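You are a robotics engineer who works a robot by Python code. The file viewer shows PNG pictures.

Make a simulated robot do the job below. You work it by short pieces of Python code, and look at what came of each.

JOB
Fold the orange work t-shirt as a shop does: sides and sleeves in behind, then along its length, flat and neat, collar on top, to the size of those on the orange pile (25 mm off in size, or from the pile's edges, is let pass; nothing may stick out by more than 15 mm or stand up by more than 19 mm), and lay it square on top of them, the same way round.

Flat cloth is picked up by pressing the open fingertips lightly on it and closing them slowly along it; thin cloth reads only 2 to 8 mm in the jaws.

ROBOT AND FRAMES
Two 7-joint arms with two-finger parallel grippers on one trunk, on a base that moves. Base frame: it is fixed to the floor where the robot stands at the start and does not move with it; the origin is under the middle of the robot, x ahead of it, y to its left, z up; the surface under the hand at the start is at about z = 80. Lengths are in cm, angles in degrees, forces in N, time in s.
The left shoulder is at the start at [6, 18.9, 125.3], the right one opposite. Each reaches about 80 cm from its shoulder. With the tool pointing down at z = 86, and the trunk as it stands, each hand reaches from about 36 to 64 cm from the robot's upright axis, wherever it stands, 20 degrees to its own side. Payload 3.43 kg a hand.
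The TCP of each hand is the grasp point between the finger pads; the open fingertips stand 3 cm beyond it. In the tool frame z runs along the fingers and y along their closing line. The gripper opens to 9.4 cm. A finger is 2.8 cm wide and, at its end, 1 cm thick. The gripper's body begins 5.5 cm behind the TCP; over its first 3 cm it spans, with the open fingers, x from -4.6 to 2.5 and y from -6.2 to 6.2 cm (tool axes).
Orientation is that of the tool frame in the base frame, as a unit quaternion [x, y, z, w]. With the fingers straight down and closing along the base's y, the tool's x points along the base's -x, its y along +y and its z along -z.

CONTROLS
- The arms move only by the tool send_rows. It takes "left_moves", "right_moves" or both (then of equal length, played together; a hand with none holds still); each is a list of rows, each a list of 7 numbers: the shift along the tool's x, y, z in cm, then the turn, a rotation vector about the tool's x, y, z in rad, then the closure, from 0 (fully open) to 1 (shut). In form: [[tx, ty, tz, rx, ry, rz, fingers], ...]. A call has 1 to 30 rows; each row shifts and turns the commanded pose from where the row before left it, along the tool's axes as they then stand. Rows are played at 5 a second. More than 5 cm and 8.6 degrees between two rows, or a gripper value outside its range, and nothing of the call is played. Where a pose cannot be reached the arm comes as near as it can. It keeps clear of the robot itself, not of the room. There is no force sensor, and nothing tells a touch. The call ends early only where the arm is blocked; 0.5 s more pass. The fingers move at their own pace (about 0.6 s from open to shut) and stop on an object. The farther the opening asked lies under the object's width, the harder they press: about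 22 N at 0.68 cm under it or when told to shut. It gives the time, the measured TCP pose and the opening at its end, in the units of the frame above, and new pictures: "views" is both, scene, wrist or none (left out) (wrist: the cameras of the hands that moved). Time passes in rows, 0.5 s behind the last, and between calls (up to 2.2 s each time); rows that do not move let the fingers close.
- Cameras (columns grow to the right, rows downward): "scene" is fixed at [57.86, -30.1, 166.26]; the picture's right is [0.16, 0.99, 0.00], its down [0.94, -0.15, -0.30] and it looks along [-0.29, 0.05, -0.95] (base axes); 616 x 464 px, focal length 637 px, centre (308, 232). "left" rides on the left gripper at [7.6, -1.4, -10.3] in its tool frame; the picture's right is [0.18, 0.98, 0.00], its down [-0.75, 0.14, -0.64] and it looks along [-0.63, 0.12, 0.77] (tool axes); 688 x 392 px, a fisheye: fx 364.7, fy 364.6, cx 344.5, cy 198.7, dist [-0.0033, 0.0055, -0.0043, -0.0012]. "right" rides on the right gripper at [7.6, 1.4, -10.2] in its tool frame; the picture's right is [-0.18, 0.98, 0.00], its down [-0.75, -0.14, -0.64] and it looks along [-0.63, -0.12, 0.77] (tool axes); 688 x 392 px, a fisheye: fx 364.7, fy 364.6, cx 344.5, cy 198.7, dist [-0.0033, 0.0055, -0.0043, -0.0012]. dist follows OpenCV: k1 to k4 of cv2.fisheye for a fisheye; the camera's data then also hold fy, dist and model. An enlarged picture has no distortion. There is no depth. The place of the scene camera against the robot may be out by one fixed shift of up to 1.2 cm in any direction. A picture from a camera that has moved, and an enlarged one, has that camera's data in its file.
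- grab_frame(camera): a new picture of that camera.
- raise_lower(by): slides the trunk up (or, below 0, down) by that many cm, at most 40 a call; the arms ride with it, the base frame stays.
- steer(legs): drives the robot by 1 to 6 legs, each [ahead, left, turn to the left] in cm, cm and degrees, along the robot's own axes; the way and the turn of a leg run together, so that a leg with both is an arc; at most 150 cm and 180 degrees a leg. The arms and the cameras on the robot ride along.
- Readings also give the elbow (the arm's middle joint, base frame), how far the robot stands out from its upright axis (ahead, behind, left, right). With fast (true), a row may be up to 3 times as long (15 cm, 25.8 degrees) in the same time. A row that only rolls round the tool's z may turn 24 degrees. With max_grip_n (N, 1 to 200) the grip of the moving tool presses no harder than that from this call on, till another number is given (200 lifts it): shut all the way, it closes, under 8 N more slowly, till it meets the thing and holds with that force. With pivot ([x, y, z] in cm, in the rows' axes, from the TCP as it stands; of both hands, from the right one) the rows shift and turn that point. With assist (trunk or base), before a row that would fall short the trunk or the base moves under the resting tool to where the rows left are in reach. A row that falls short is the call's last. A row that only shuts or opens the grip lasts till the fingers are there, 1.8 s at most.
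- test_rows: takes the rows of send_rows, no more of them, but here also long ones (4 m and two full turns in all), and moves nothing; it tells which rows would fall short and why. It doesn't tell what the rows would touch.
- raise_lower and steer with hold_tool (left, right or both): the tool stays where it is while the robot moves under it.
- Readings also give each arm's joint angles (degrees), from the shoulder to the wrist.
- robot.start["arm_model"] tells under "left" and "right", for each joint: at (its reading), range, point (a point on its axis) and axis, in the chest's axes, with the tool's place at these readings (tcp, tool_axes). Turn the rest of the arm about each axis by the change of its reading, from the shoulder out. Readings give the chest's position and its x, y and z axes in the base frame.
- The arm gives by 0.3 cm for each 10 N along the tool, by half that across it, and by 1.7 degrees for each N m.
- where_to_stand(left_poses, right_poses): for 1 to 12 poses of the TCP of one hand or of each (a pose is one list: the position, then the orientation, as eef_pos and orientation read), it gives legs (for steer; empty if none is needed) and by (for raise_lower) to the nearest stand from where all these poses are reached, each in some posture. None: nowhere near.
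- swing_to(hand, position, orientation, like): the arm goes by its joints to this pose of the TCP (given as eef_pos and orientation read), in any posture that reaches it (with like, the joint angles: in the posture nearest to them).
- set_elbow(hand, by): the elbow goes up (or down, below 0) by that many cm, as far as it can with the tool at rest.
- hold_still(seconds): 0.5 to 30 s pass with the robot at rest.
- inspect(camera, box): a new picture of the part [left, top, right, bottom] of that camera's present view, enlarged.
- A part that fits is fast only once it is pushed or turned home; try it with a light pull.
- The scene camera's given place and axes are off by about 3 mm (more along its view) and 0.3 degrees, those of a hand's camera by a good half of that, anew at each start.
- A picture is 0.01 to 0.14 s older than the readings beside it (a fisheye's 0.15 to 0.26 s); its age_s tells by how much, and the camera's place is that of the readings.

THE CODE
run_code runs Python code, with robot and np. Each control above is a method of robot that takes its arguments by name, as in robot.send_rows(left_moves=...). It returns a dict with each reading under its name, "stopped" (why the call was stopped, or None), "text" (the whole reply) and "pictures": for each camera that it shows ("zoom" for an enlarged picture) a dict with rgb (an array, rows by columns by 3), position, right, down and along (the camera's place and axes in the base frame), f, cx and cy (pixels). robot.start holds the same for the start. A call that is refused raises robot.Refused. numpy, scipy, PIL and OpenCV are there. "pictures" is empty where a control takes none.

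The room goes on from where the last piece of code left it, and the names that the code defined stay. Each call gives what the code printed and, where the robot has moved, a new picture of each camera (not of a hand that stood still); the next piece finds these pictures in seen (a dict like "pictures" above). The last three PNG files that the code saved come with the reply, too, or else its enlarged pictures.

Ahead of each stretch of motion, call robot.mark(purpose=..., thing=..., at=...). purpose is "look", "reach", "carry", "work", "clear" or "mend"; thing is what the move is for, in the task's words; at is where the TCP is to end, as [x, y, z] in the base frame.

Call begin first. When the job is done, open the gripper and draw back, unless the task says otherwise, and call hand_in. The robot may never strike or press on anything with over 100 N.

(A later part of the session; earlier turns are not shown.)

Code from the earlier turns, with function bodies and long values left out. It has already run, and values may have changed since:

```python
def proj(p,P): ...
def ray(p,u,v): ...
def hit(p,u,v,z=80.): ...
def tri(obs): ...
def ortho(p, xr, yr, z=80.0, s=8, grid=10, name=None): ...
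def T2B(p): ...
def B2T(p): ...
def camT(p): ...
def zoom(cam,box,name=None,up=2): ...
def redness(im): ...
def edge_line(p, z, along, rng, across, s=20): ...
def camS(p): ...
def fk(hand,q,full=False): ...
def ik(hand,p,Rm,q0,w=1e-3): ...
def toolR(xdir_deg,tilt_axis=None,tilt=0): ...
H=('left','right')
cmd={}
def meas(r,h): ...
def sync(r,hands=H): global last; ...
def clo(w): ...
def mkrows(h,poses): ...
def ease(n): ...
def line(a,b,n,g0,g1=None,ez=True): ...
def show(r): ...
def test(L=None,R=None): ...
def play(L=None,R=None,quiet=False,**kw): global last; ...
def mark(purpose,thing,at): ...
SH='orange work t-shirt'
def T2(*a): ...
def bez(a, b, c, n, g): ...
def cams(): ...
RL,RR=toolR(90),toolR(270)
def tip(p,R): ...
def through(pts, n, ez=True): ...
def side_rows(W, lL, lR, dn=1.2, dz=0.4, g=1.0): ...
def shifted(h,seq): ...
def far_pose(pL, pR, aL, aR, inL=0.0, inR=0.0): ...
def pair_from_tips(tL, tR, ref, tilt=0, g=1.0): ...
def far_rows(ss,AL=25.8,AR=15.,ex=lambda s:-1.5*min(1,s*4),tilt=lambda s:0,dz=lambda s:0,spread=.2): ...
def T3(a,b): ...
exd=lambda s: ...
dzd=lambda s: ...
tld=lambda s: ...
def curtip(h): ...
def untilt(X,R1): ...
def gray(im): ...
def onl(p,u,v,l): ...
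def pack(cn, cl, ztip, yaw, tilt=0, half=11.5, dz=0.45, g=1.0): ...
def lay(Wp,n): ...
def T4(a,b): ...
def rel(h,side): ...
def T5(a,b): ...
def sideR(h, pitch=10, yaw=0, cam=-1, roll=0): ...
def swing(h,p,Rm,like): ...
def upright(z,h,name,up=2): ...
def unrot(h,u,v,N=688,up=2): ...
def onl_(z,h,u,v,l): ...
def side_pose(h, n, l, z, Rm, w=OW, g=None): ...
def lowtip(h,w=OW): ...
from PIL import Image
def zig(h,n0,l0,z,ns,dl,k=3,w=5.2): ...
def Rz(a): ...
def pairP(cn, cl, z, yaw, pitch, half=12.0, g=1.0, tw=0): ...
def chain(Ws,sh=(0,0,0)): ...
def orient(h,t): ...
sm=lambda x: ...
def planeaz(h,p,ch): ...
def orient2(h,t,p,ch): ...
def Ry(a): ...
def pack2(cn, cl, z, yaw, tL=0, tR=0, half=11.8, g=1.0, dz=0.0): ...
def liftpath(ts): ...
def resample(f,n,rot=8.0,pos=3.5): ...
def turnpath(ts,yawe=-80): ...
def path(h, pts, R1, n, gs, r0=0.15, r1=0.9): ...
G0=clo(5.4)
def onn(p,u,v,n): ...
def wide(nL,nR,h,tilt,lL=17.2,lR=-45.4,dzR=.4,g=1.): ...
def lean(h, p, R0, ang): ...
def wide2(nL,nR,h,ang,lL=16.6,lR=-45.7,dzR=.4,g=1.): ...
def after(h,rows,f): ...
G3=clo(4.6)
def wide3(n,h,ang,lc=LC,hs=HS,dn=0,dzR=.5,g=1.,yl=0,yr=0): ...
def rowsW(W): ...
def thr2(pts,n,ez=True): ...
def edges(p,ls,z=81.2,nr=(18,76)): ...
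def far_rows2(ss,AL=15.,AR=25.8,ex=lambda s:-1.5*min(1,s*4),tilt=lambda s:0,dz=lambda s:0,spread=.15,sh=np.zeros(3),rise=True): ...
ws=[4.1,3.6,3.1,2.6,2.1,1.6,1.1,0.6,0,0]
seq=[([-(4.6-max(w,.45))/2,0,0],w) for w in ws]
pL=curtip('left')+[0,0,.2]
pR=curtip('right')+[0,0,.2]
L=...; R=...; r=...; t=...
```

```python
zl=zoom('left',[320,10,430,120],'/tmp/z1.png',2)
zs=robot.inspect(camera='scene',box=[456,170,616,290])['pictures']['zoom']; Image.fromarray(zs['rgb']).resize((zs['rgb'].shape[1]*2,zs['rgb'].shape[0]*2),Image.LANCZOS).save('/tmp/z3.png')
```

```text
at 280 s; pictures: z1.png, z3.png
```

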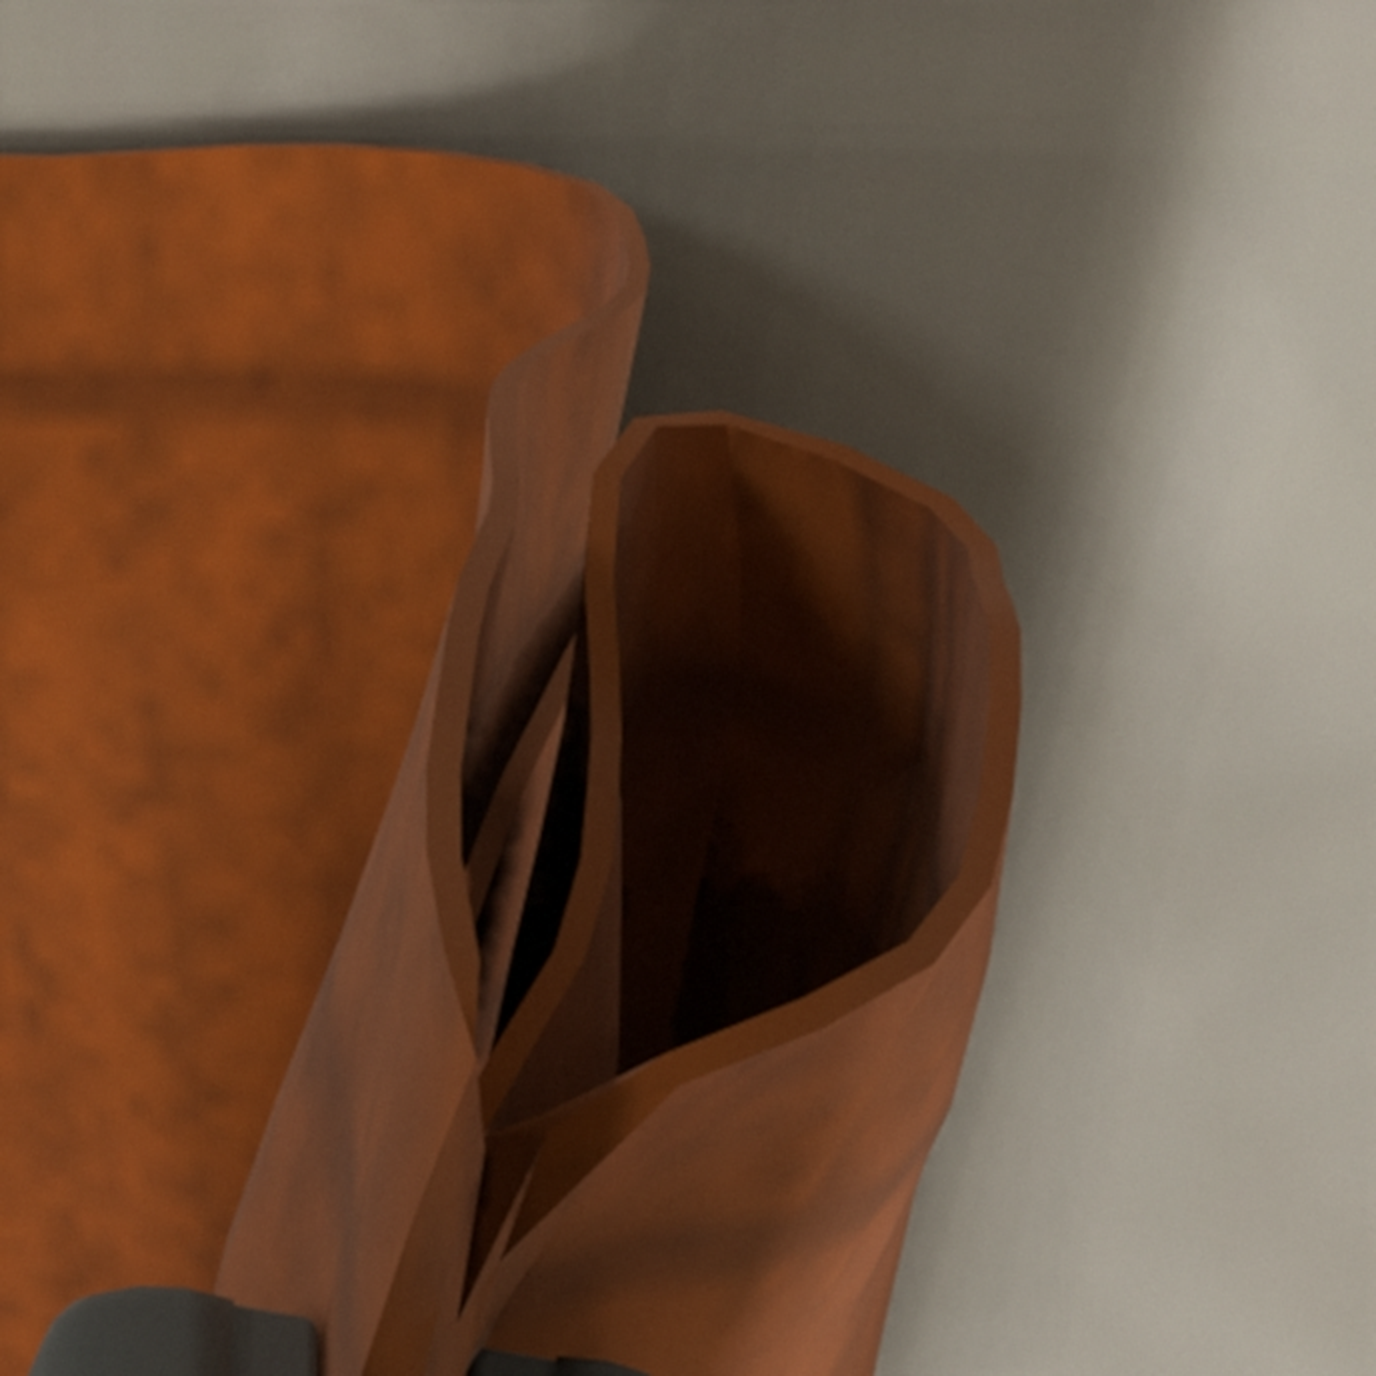

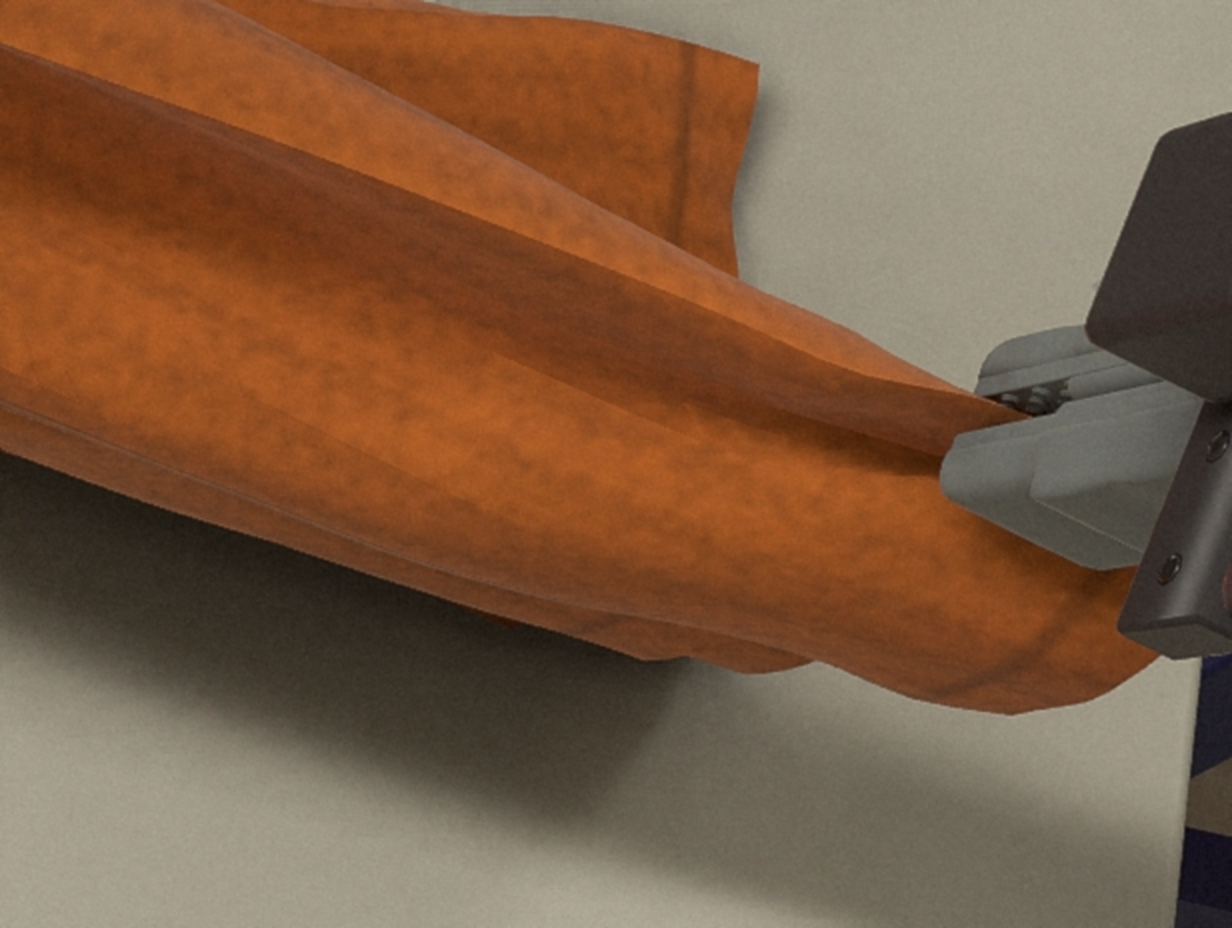

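```python
zs=robot.inspect(camera='scene',box=[100,0,300,180])['pictures']['zoom']; Image.fromarray(zs['rgb']).resize((zs['rgb'].shape[1]*2,zs['rgb'].shape[0]*2),Image.LANCZOS).save('/tmp/z3.png'); ZS2=camS(zs)
zr=zoom('right',[250,40,390,180],'/tmp/z2.png',2)
C=cams(); print(hit(C['scene'],147,239,80.5),hit(C['scene'],251,213,80.5),hit(C['scene'],252,181,80.5))
```

```text
[ 46.45610905 -32.98904403  80.5       ] [ 39.32939487 -19.77460183  80.5       ] [ 34.56629842 -20.89705816  80.5       ]
at 280 s; pictures: z3.png, z2.png
```

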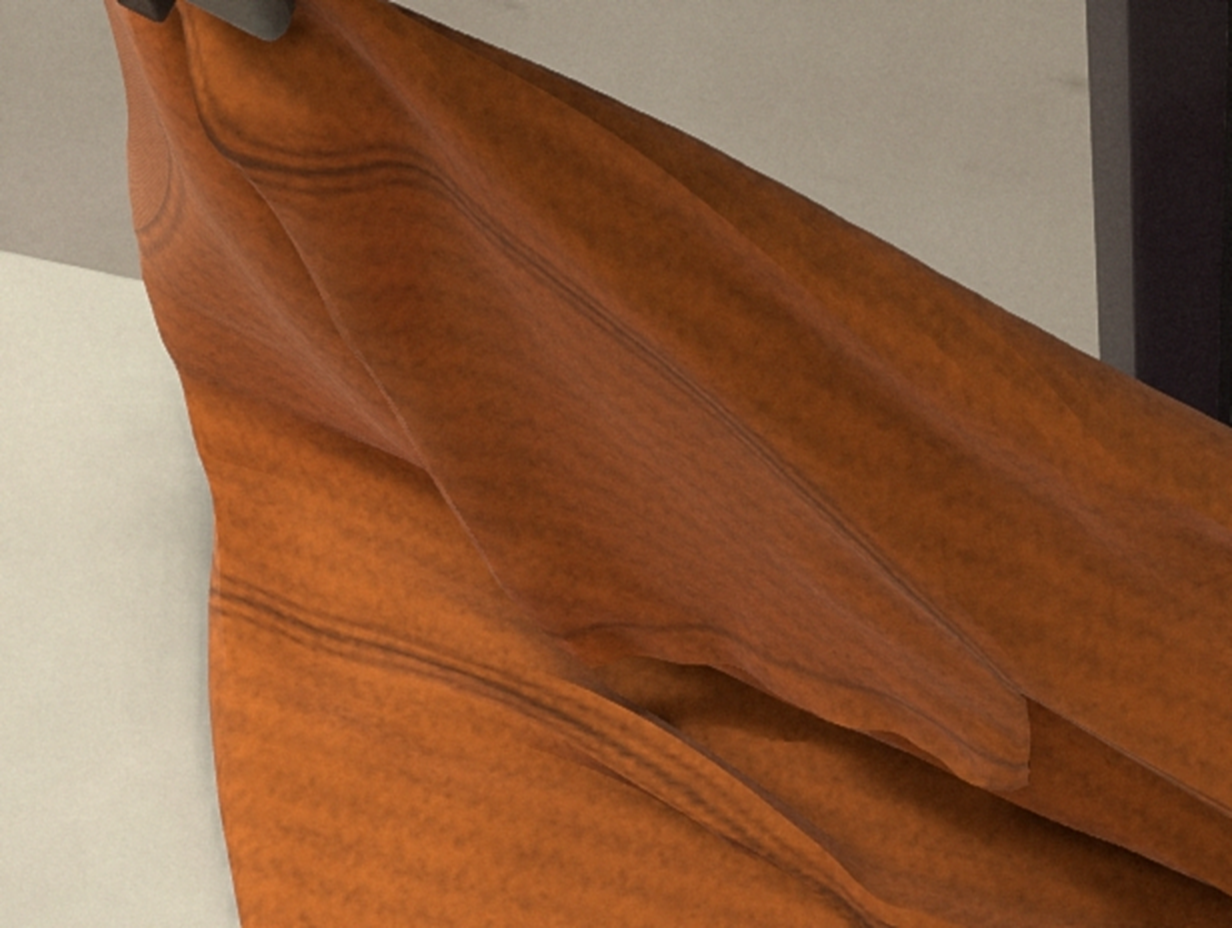

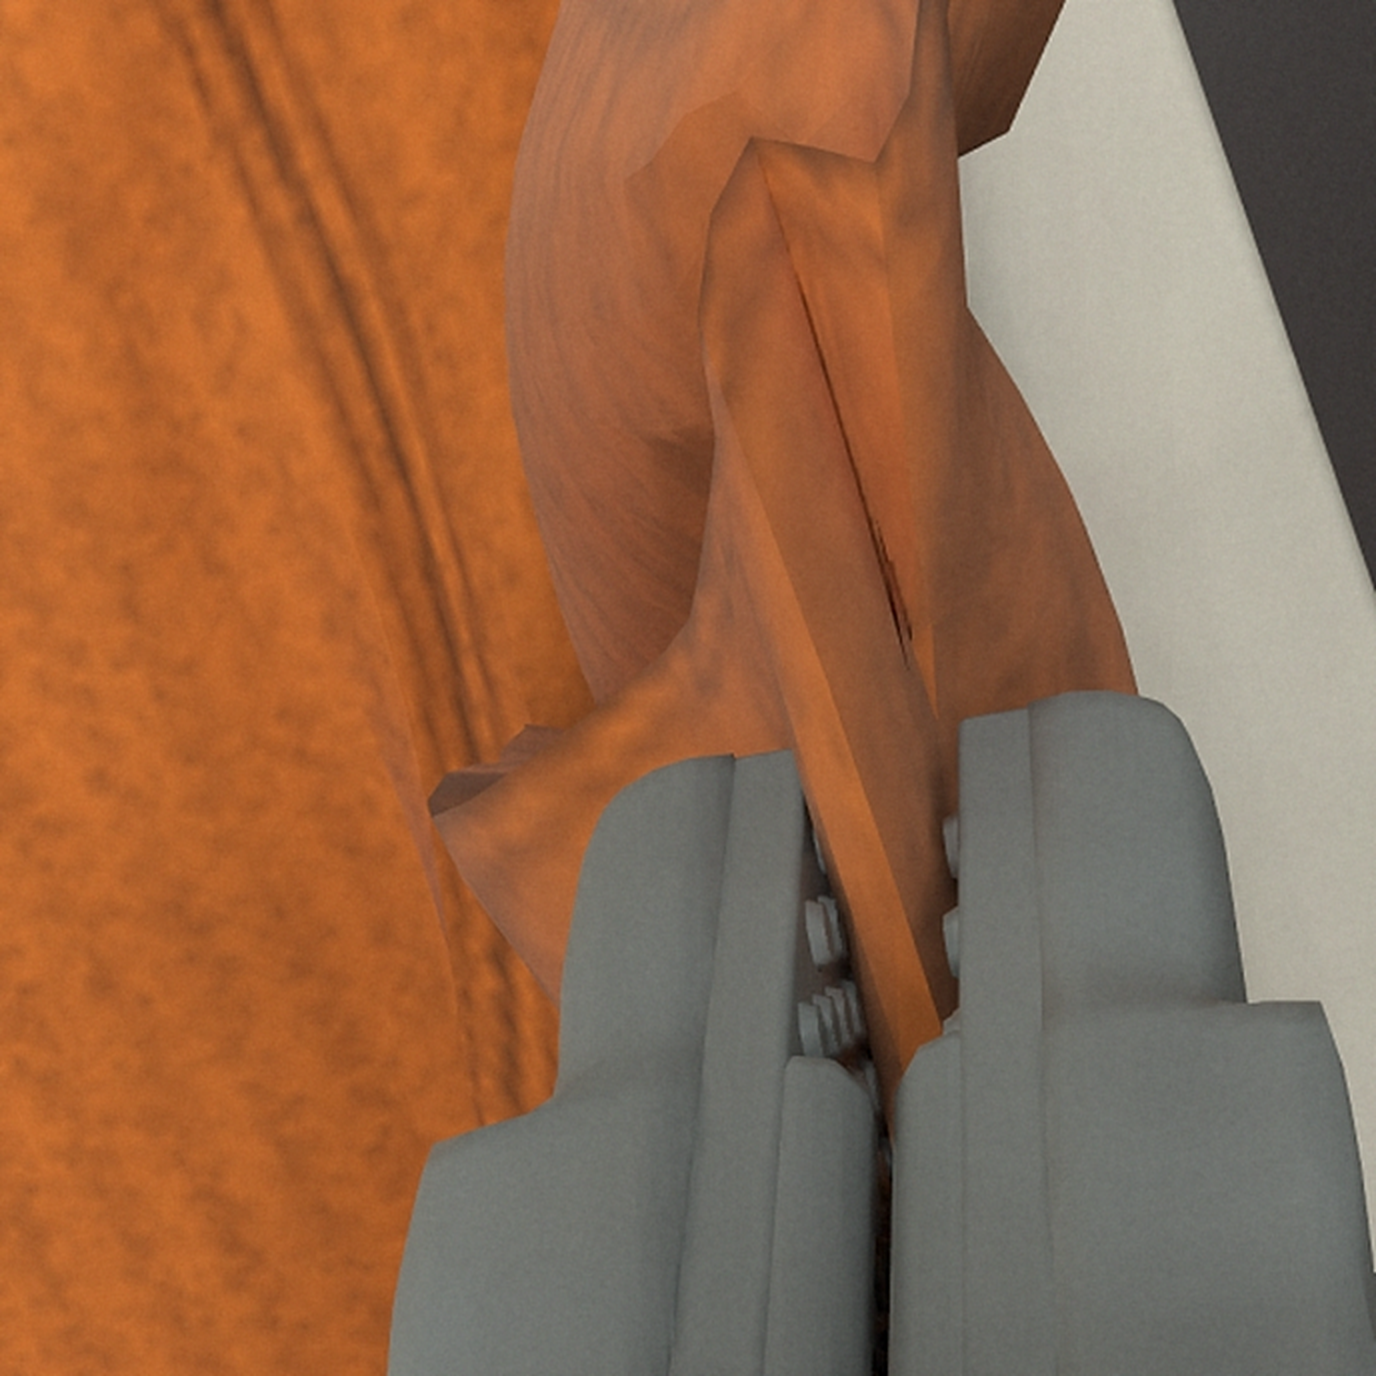

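```python
exd=lambda s:float(np.interp(s,[0,.2,.4,.86,1],[-.7,-2.0,-2.6,-2.7,-1.5]))
dzd=lambda s:1.4*(1-s)**5
L,R=far_rows2(1-ease(11)*.45,ex=exd,dz=dzd,tilt=lambda s:8.,rise=False)
t=test(L,R);print(t)
if t.startswith('every'):
    mark('work',SH+': fold the far side and sleeve in behind',[49.6,-40.4,85.4])
    r=play(L,R)
    zs=robot.inspect(camera='scene',box=[20,40,340,280])['pictures']['zoom']; Image.fromarray(zs['rgb']).resize((zs['rgb'].shape[1]*2,zs['rgb'].shape[0]*2),Image.LANCZOS).save('/tmp/z3.png')
    zl=zoom('left',[170,0,520,200],'/tmp/z1.png',1); zr=zoom('right',[170,0,520,200],'/tmp/z2.png',1)
    print(curtip('left')-pL,curtip('right')-pR)
```

```text
every row is in reach
left pos [43.84 19.35 91.62] err [-0.09  0.08 -0.02] rot err [-0.3 -0.2 -0. ] open 0.42 q [25.3, 46.7, 33.9, 78.6, 2.5, 30.5, -123.3]
right pos [ 37.89 -38.81  98.04] err [-0.05  0.11  0.05] rot err [-0.2  0.1 -0.3] open 0.54 q [5.8, 25.6, 38.5, 104.3, -17.3, 20.4, -73.1]
stopped None clock 282.4 chest [  3.8 -14.7 126. ]
[-5.54502955  0.71959147  8.23264994] [-11.42300735   1.02338375  14.14155747]
at 283 s; pictures: scene, right, left, z3.png, z1.png, z2.png
```

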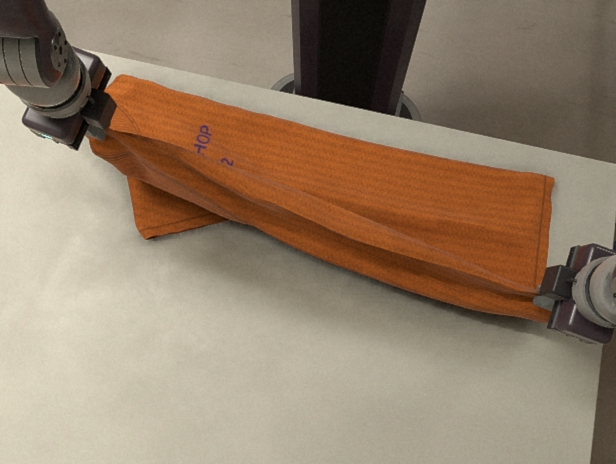

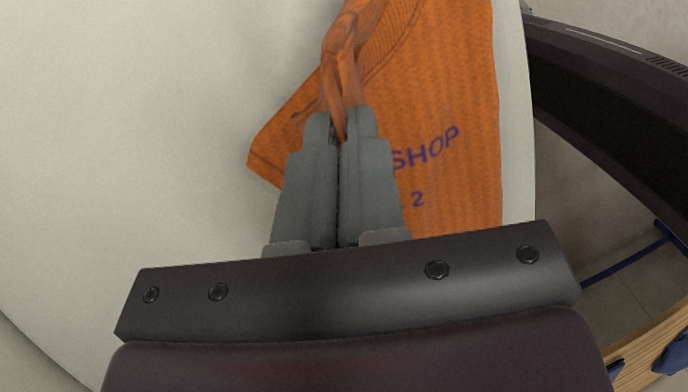

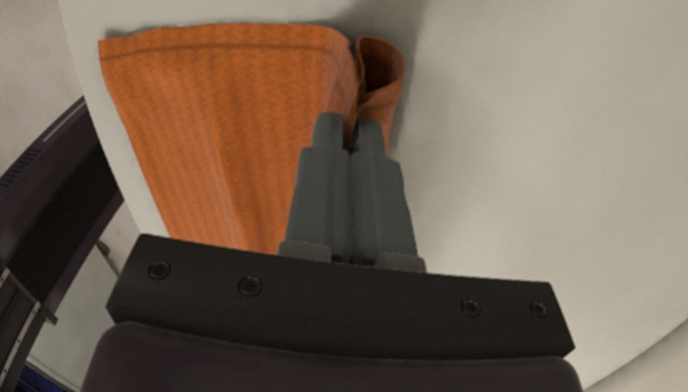

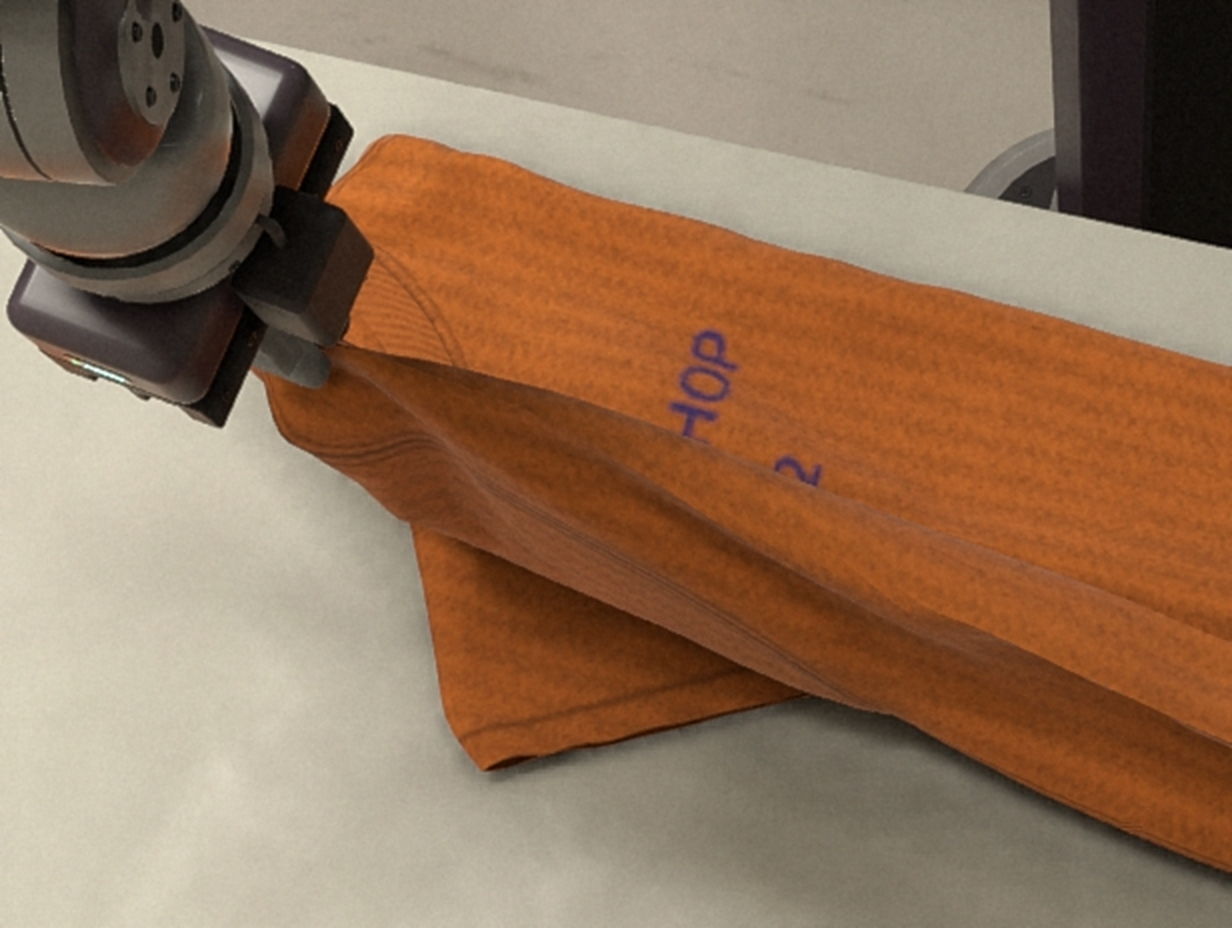

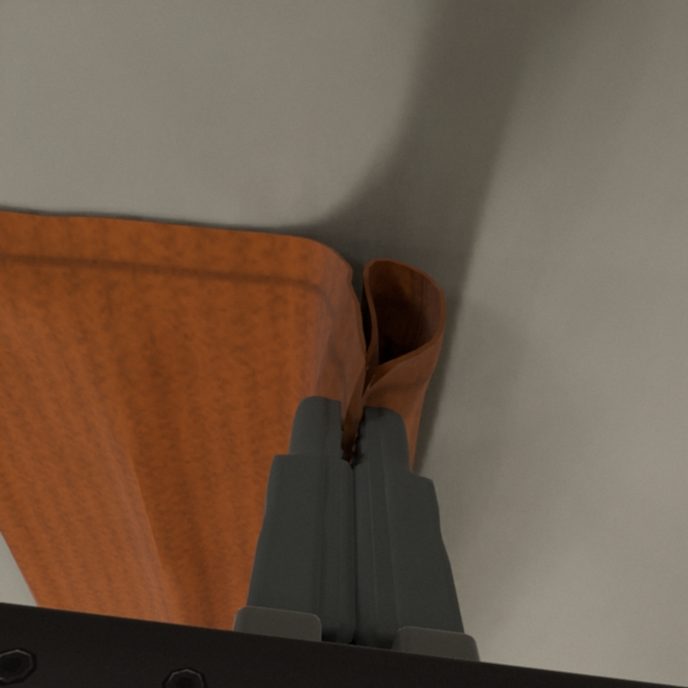

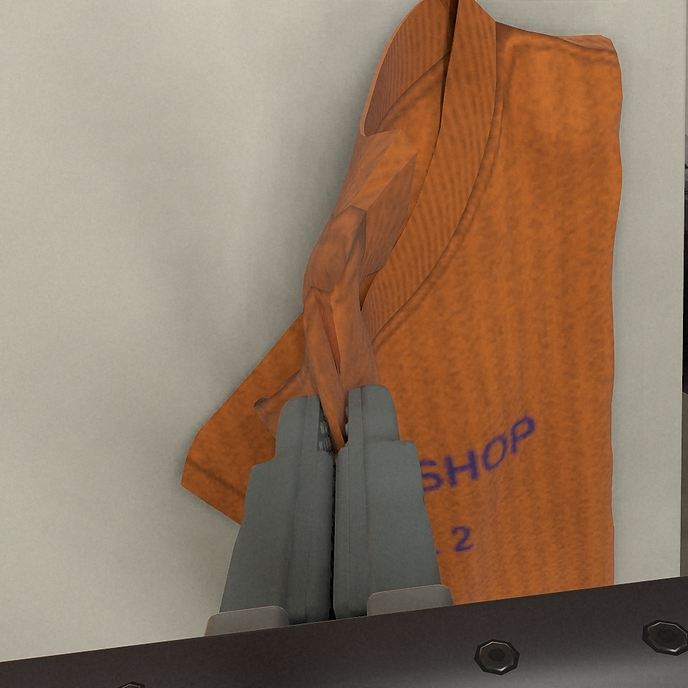

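```python
rel=[([-2.4,.55,7.3],[-7.83,.5,10.85]),([-.6,.3,5.2],[-3.83,.05,6.95]),([.5,.2,3.1],[-.7,-.2,3.65]),([1.0,.2,1.35],[.9,-.2,1.55])]
W=through([[*curtip('right'),*curtip('left')]]+[[*(pR+b),*(pL+a)] for a,b in rel],14)
LR=[pair_from_tips(w[3:],w[:3],pL-pR,8) for w in W]; L=[a for a,b in LR];R=[b for a,b in LR]
t=test(L,R);print(t)
if t.startswith('every'):
    r=play(L,R)
    S=camS(robot.grab_frame(camera='scene')['pictures']['scene']); ortho(S,(18,62),(-58,26),z=81.2,s=15,grid=5,name='/tmp/o.png')
    print([tuple(map(float,e)) for e in edges(S,[20.5,15,10,5,0,-5,-15,-20,-25,-30,-35,-38],nr=(21,70))])
    zl=zoom('left',[170,0,520,200],'/tmp/z1.png',1); zr=zoom('right',[170,0,520,200],'/tmp/z2.png',1)
```

```text
every row is in reach
left pos [50.4  18.49 84.8 ] err [-0.05 -0.02  0.03] rot err [-0.1  0.2  0.1] open 0.42 q [18.9, 66.9, 26.6, 59.4, -3.9, 34.8, -105.1]
right pos [ 50.17 -40.34  85.45] err [-0.07  0.05  0.04] rot err [ 0.   0.1 -0.3] open 0.54 q [8.3, 64.3, 25.2, 67.8, -2.5, 30.6, -96.2]
stopped None clock 286.3 chest [  3.9 -14.7 125.9]
[(20.5, 24.4, 44.5), (15.0, 24.7, 52.0), (10.0, 24.9, 51.4), (5.0, 25.0, 51.4), (0.0, 25.0, 51.4), (-5.0, 24.9, 51.4), (-15.0, 24.5, 51.0), (-20.0, 24.2, 50.6), (-25.0, 24.2, 50.5), (-30.0, 24.1, 50.5), (-35.0, 24.0, 50.7), (-38.0, 23.9, 50.4)]
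at 286 s; pictures: scene, right, left, o.png, z1.png, z2.png
```

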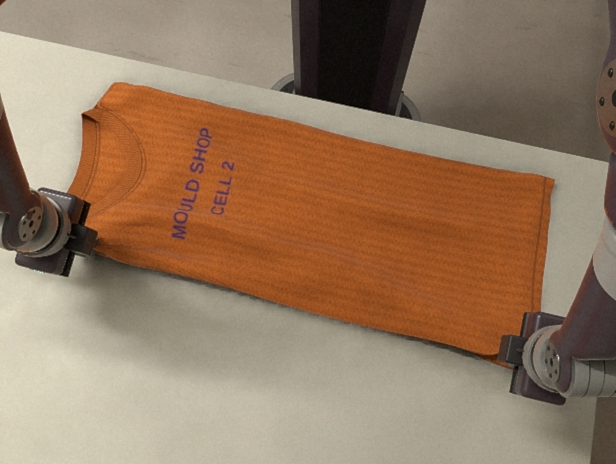

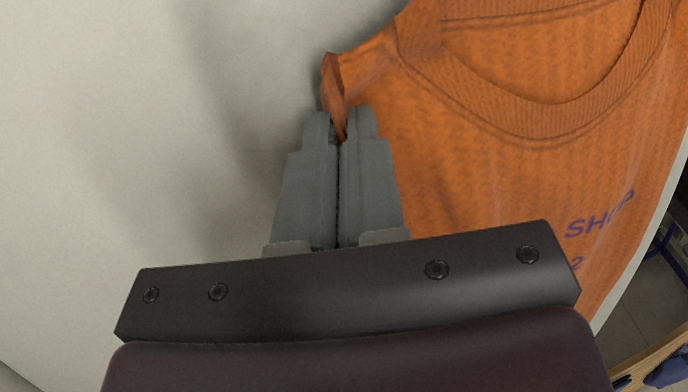

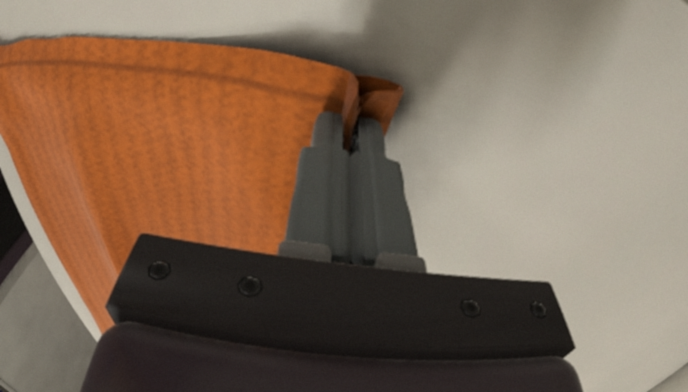

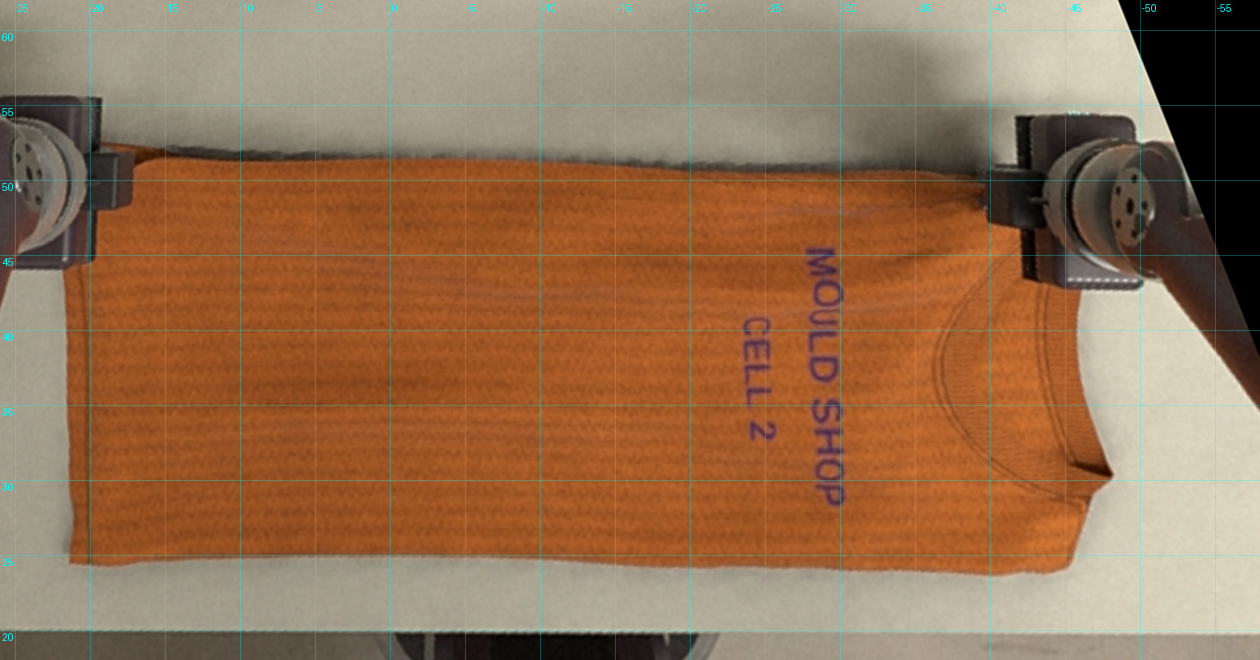

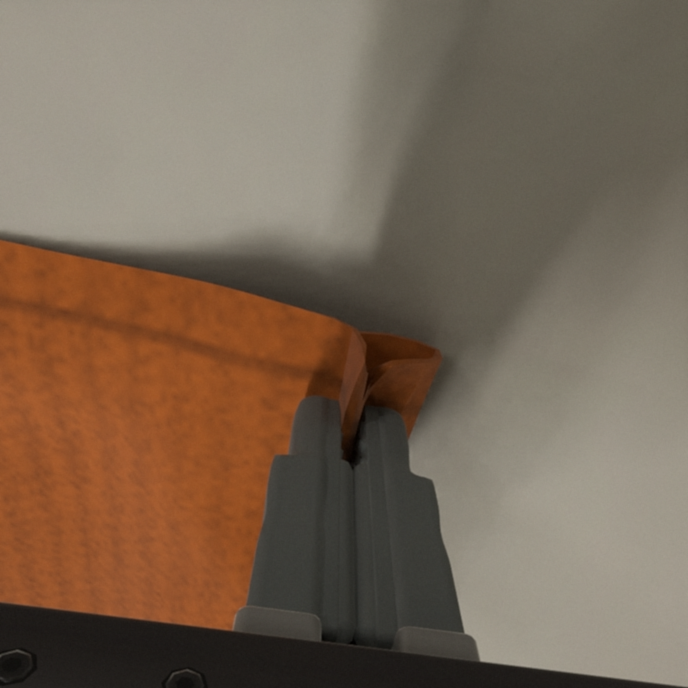

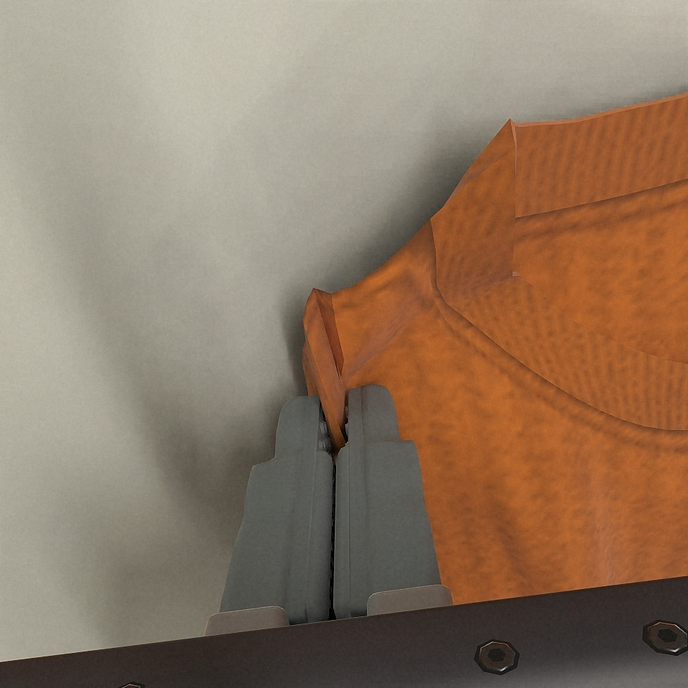

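```python
seqH=[([.4,0,0],1.3),([.9,0,0],2.2),([1.4,0,0],3.2),([2.1,0,0],4.2),([2.9,0,.1],4.8),([3.6,0,.5],5.4),([3.9,0,1.6],5.4)]
seqS=[([.4,0,0],1.3),([.9,0,0],2.2),([1.4,0,0],3.2),([2.0,0,0],4.2),([2.7,0,.2],4.8),([3.3,0,.7],5.4),([3.6,0,1.8],5.4)]
oL=untilt(shifted('left',seqH),RL); oR=untilt(shifted('right',seqS),RR)
tl,tr=curtip('left'),curtip('right')
G1=clo(6.4); NL,FR=toolR(180),toolR(0)
def approach(nN,nF,lm,zh=87.5):
    L=after('left',oL,lambda:path('left',[tl+[3.2,-.4,4.5],tl+[-1,-4,9.5],[38,2,92],[32,-7,90],[nN,lm,zh]],NL,21,[G0,G0,G1],.1,.9))
    R=after('right',oR,lambda:path('right',[tr+[3,.4,4.5],tr+[1.5,4,9.5],[49,-25,92.5],[46.5,-15,90.5],[nF,lm,zh+.4]],FR,21,[G0,G0,G1],.1,.9))
    return L,R
for db in (0,4,8):
    L,R=approach(30.6+db,45.2+db,-11.3)
    L2=L+[(np.array([30.6+db,-11.3,83.4]),NL,G1)]; R2=R+[(np.array([45.2+db,-11.3,83.8]),FR,G1)]
    print(db,test(L2,R2)[:700])
```

```text
0 every row is in reach
4 every row is in reach
8 every row is in reach
at 286 s; pictures: scene
```

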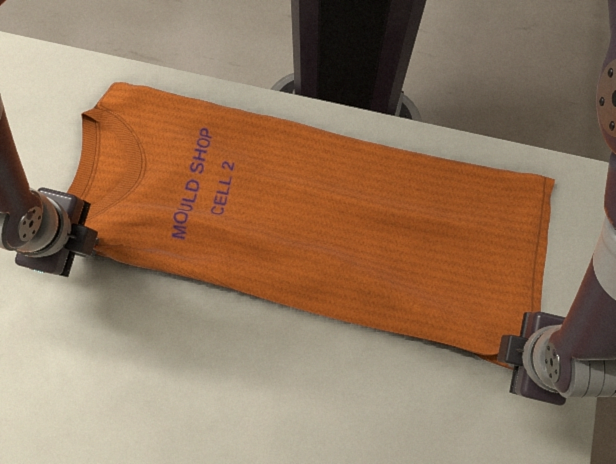

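```python
L,R=approach(30.6,45.2,-11.3)
k=7+4
mark('clear',SH,R[k-1][0])
r=play(L[:k],R[:k]); Lrest,Rrest=L[k:],R[k:]
S=camS(robot.grab_frame(camera='scene')['pictures']['scene']); ortho(S,(18,62),(-58,26),z=81.2,s=15,grid=5,name='/tmp/o.png')
print([tuple(map(float,e)) for e in edges(S,[20.5,18,15,10,5,0,-5,-10,-15,-20,-25,-30,-35,-38,-41,-43],nr=(21,70))])
C={k_:camT(robot.grab_frame(camera=k_)['pictures'][k_]) for k_ in H}
a=ortho(C['left'],(20,60),(0,28),z=81,s=22,grid=2); b=ortho(C['right'],(20,60),(-52,-24),z=81.4,s=22,grid=2)
Image.fromarray(np.hstack([a,b])).save('/tmp/o2.png')
```

```text
left pos [51.73 16.98 92.02] err [-0.01  0.04 -0.01] rot err [-0.2  0.1 -0.1] open 6.42 q [17.6, 49.7, 31.4, 72.0, 0.4, 26.8, -97.5]
right pos [ 52.27 -38.98  92.26] err [-0.    0.1   0.01] rot err [-0.1  0.2  0.1] open 6.42 q [6.7, 50.2, 27.7, 77.4, -0.2, 24.7, -107.2]
stopped None clock 289.1 chest [  3.9 -14.7 125.9]
[(20.5, 24.7, 52.9), (18.0, 24.5, 52.4), (15.0, 24.7, 52.0), (10.0, 24.9, 51.5), (5.0, 25.0, 51.4), (0.0, 25.0, 51.4), (-5.0, 24.9, 51.4), (-10.0, 24.8, 51.3), (-15.0, 24.5, 51.1), (-20.0, 24.2, 50.8), (-25.0, 24.2, 50.9), (-30.0, 24.1, 51.2), (-35.0, 24.0, 51.5), (-38.0, 23.8, 51.5), (-41.0, 23.8, 51.2), (-43.0, 23.8, 50.9)]
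at 289 s; pictures: scene, right, left, o.png, o2.png
```

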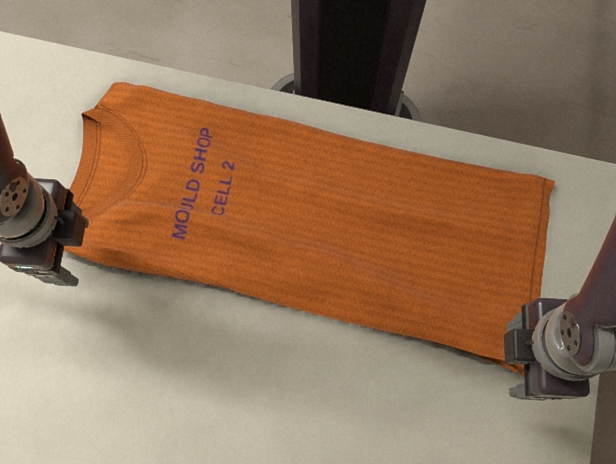

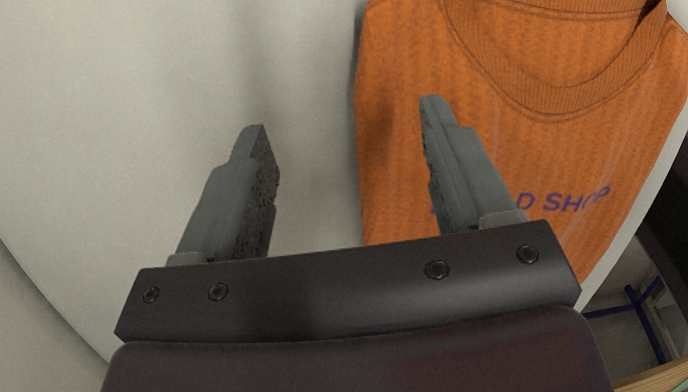

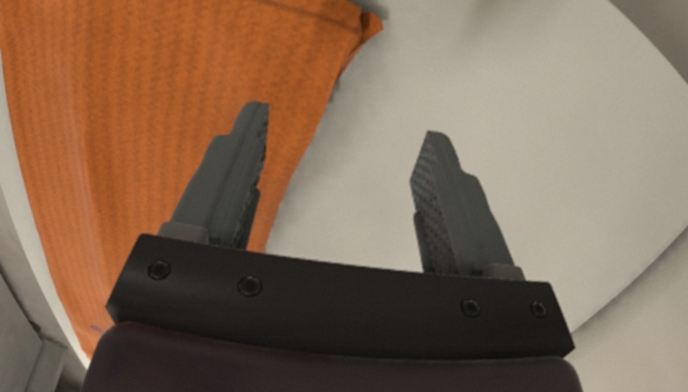

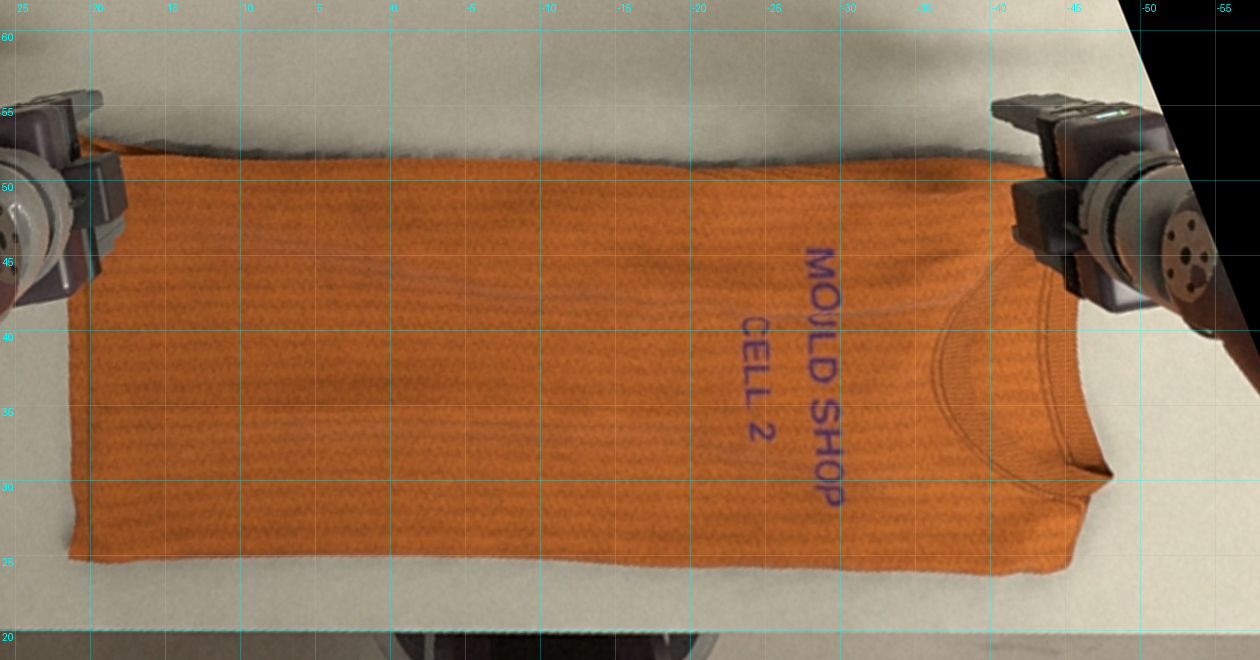

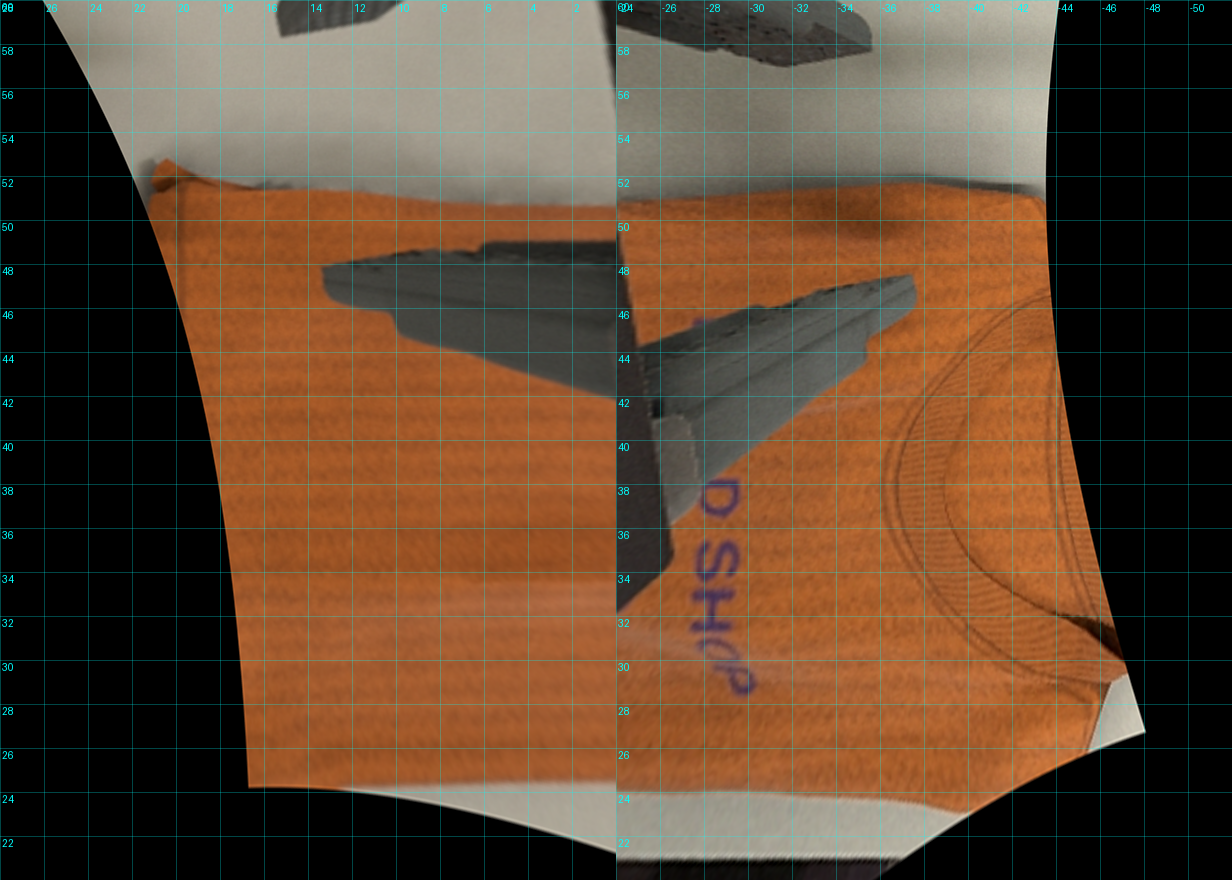

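```python
zs=robot.inspect(camera='scene',box=[110,100,290,290])['pictures']['zoom']; ZS3=camS(zs)
Image.fromarray(zs['rgb']).resize((zs['rgb'].shape[1]*2,zs['rgb'].shape[0]*2),Image.LANCZOS).save('/tmp/z3.png')
zr=zoom('right',[380,100,640,300],'/tmp/z2.png',2)
print(zs['rgb'].shape, zr['rgb'].shape)
```

```text
(464, 616, 3) (688, 688, 3)
at 289 s; pictures: z3.png, z2.png
```

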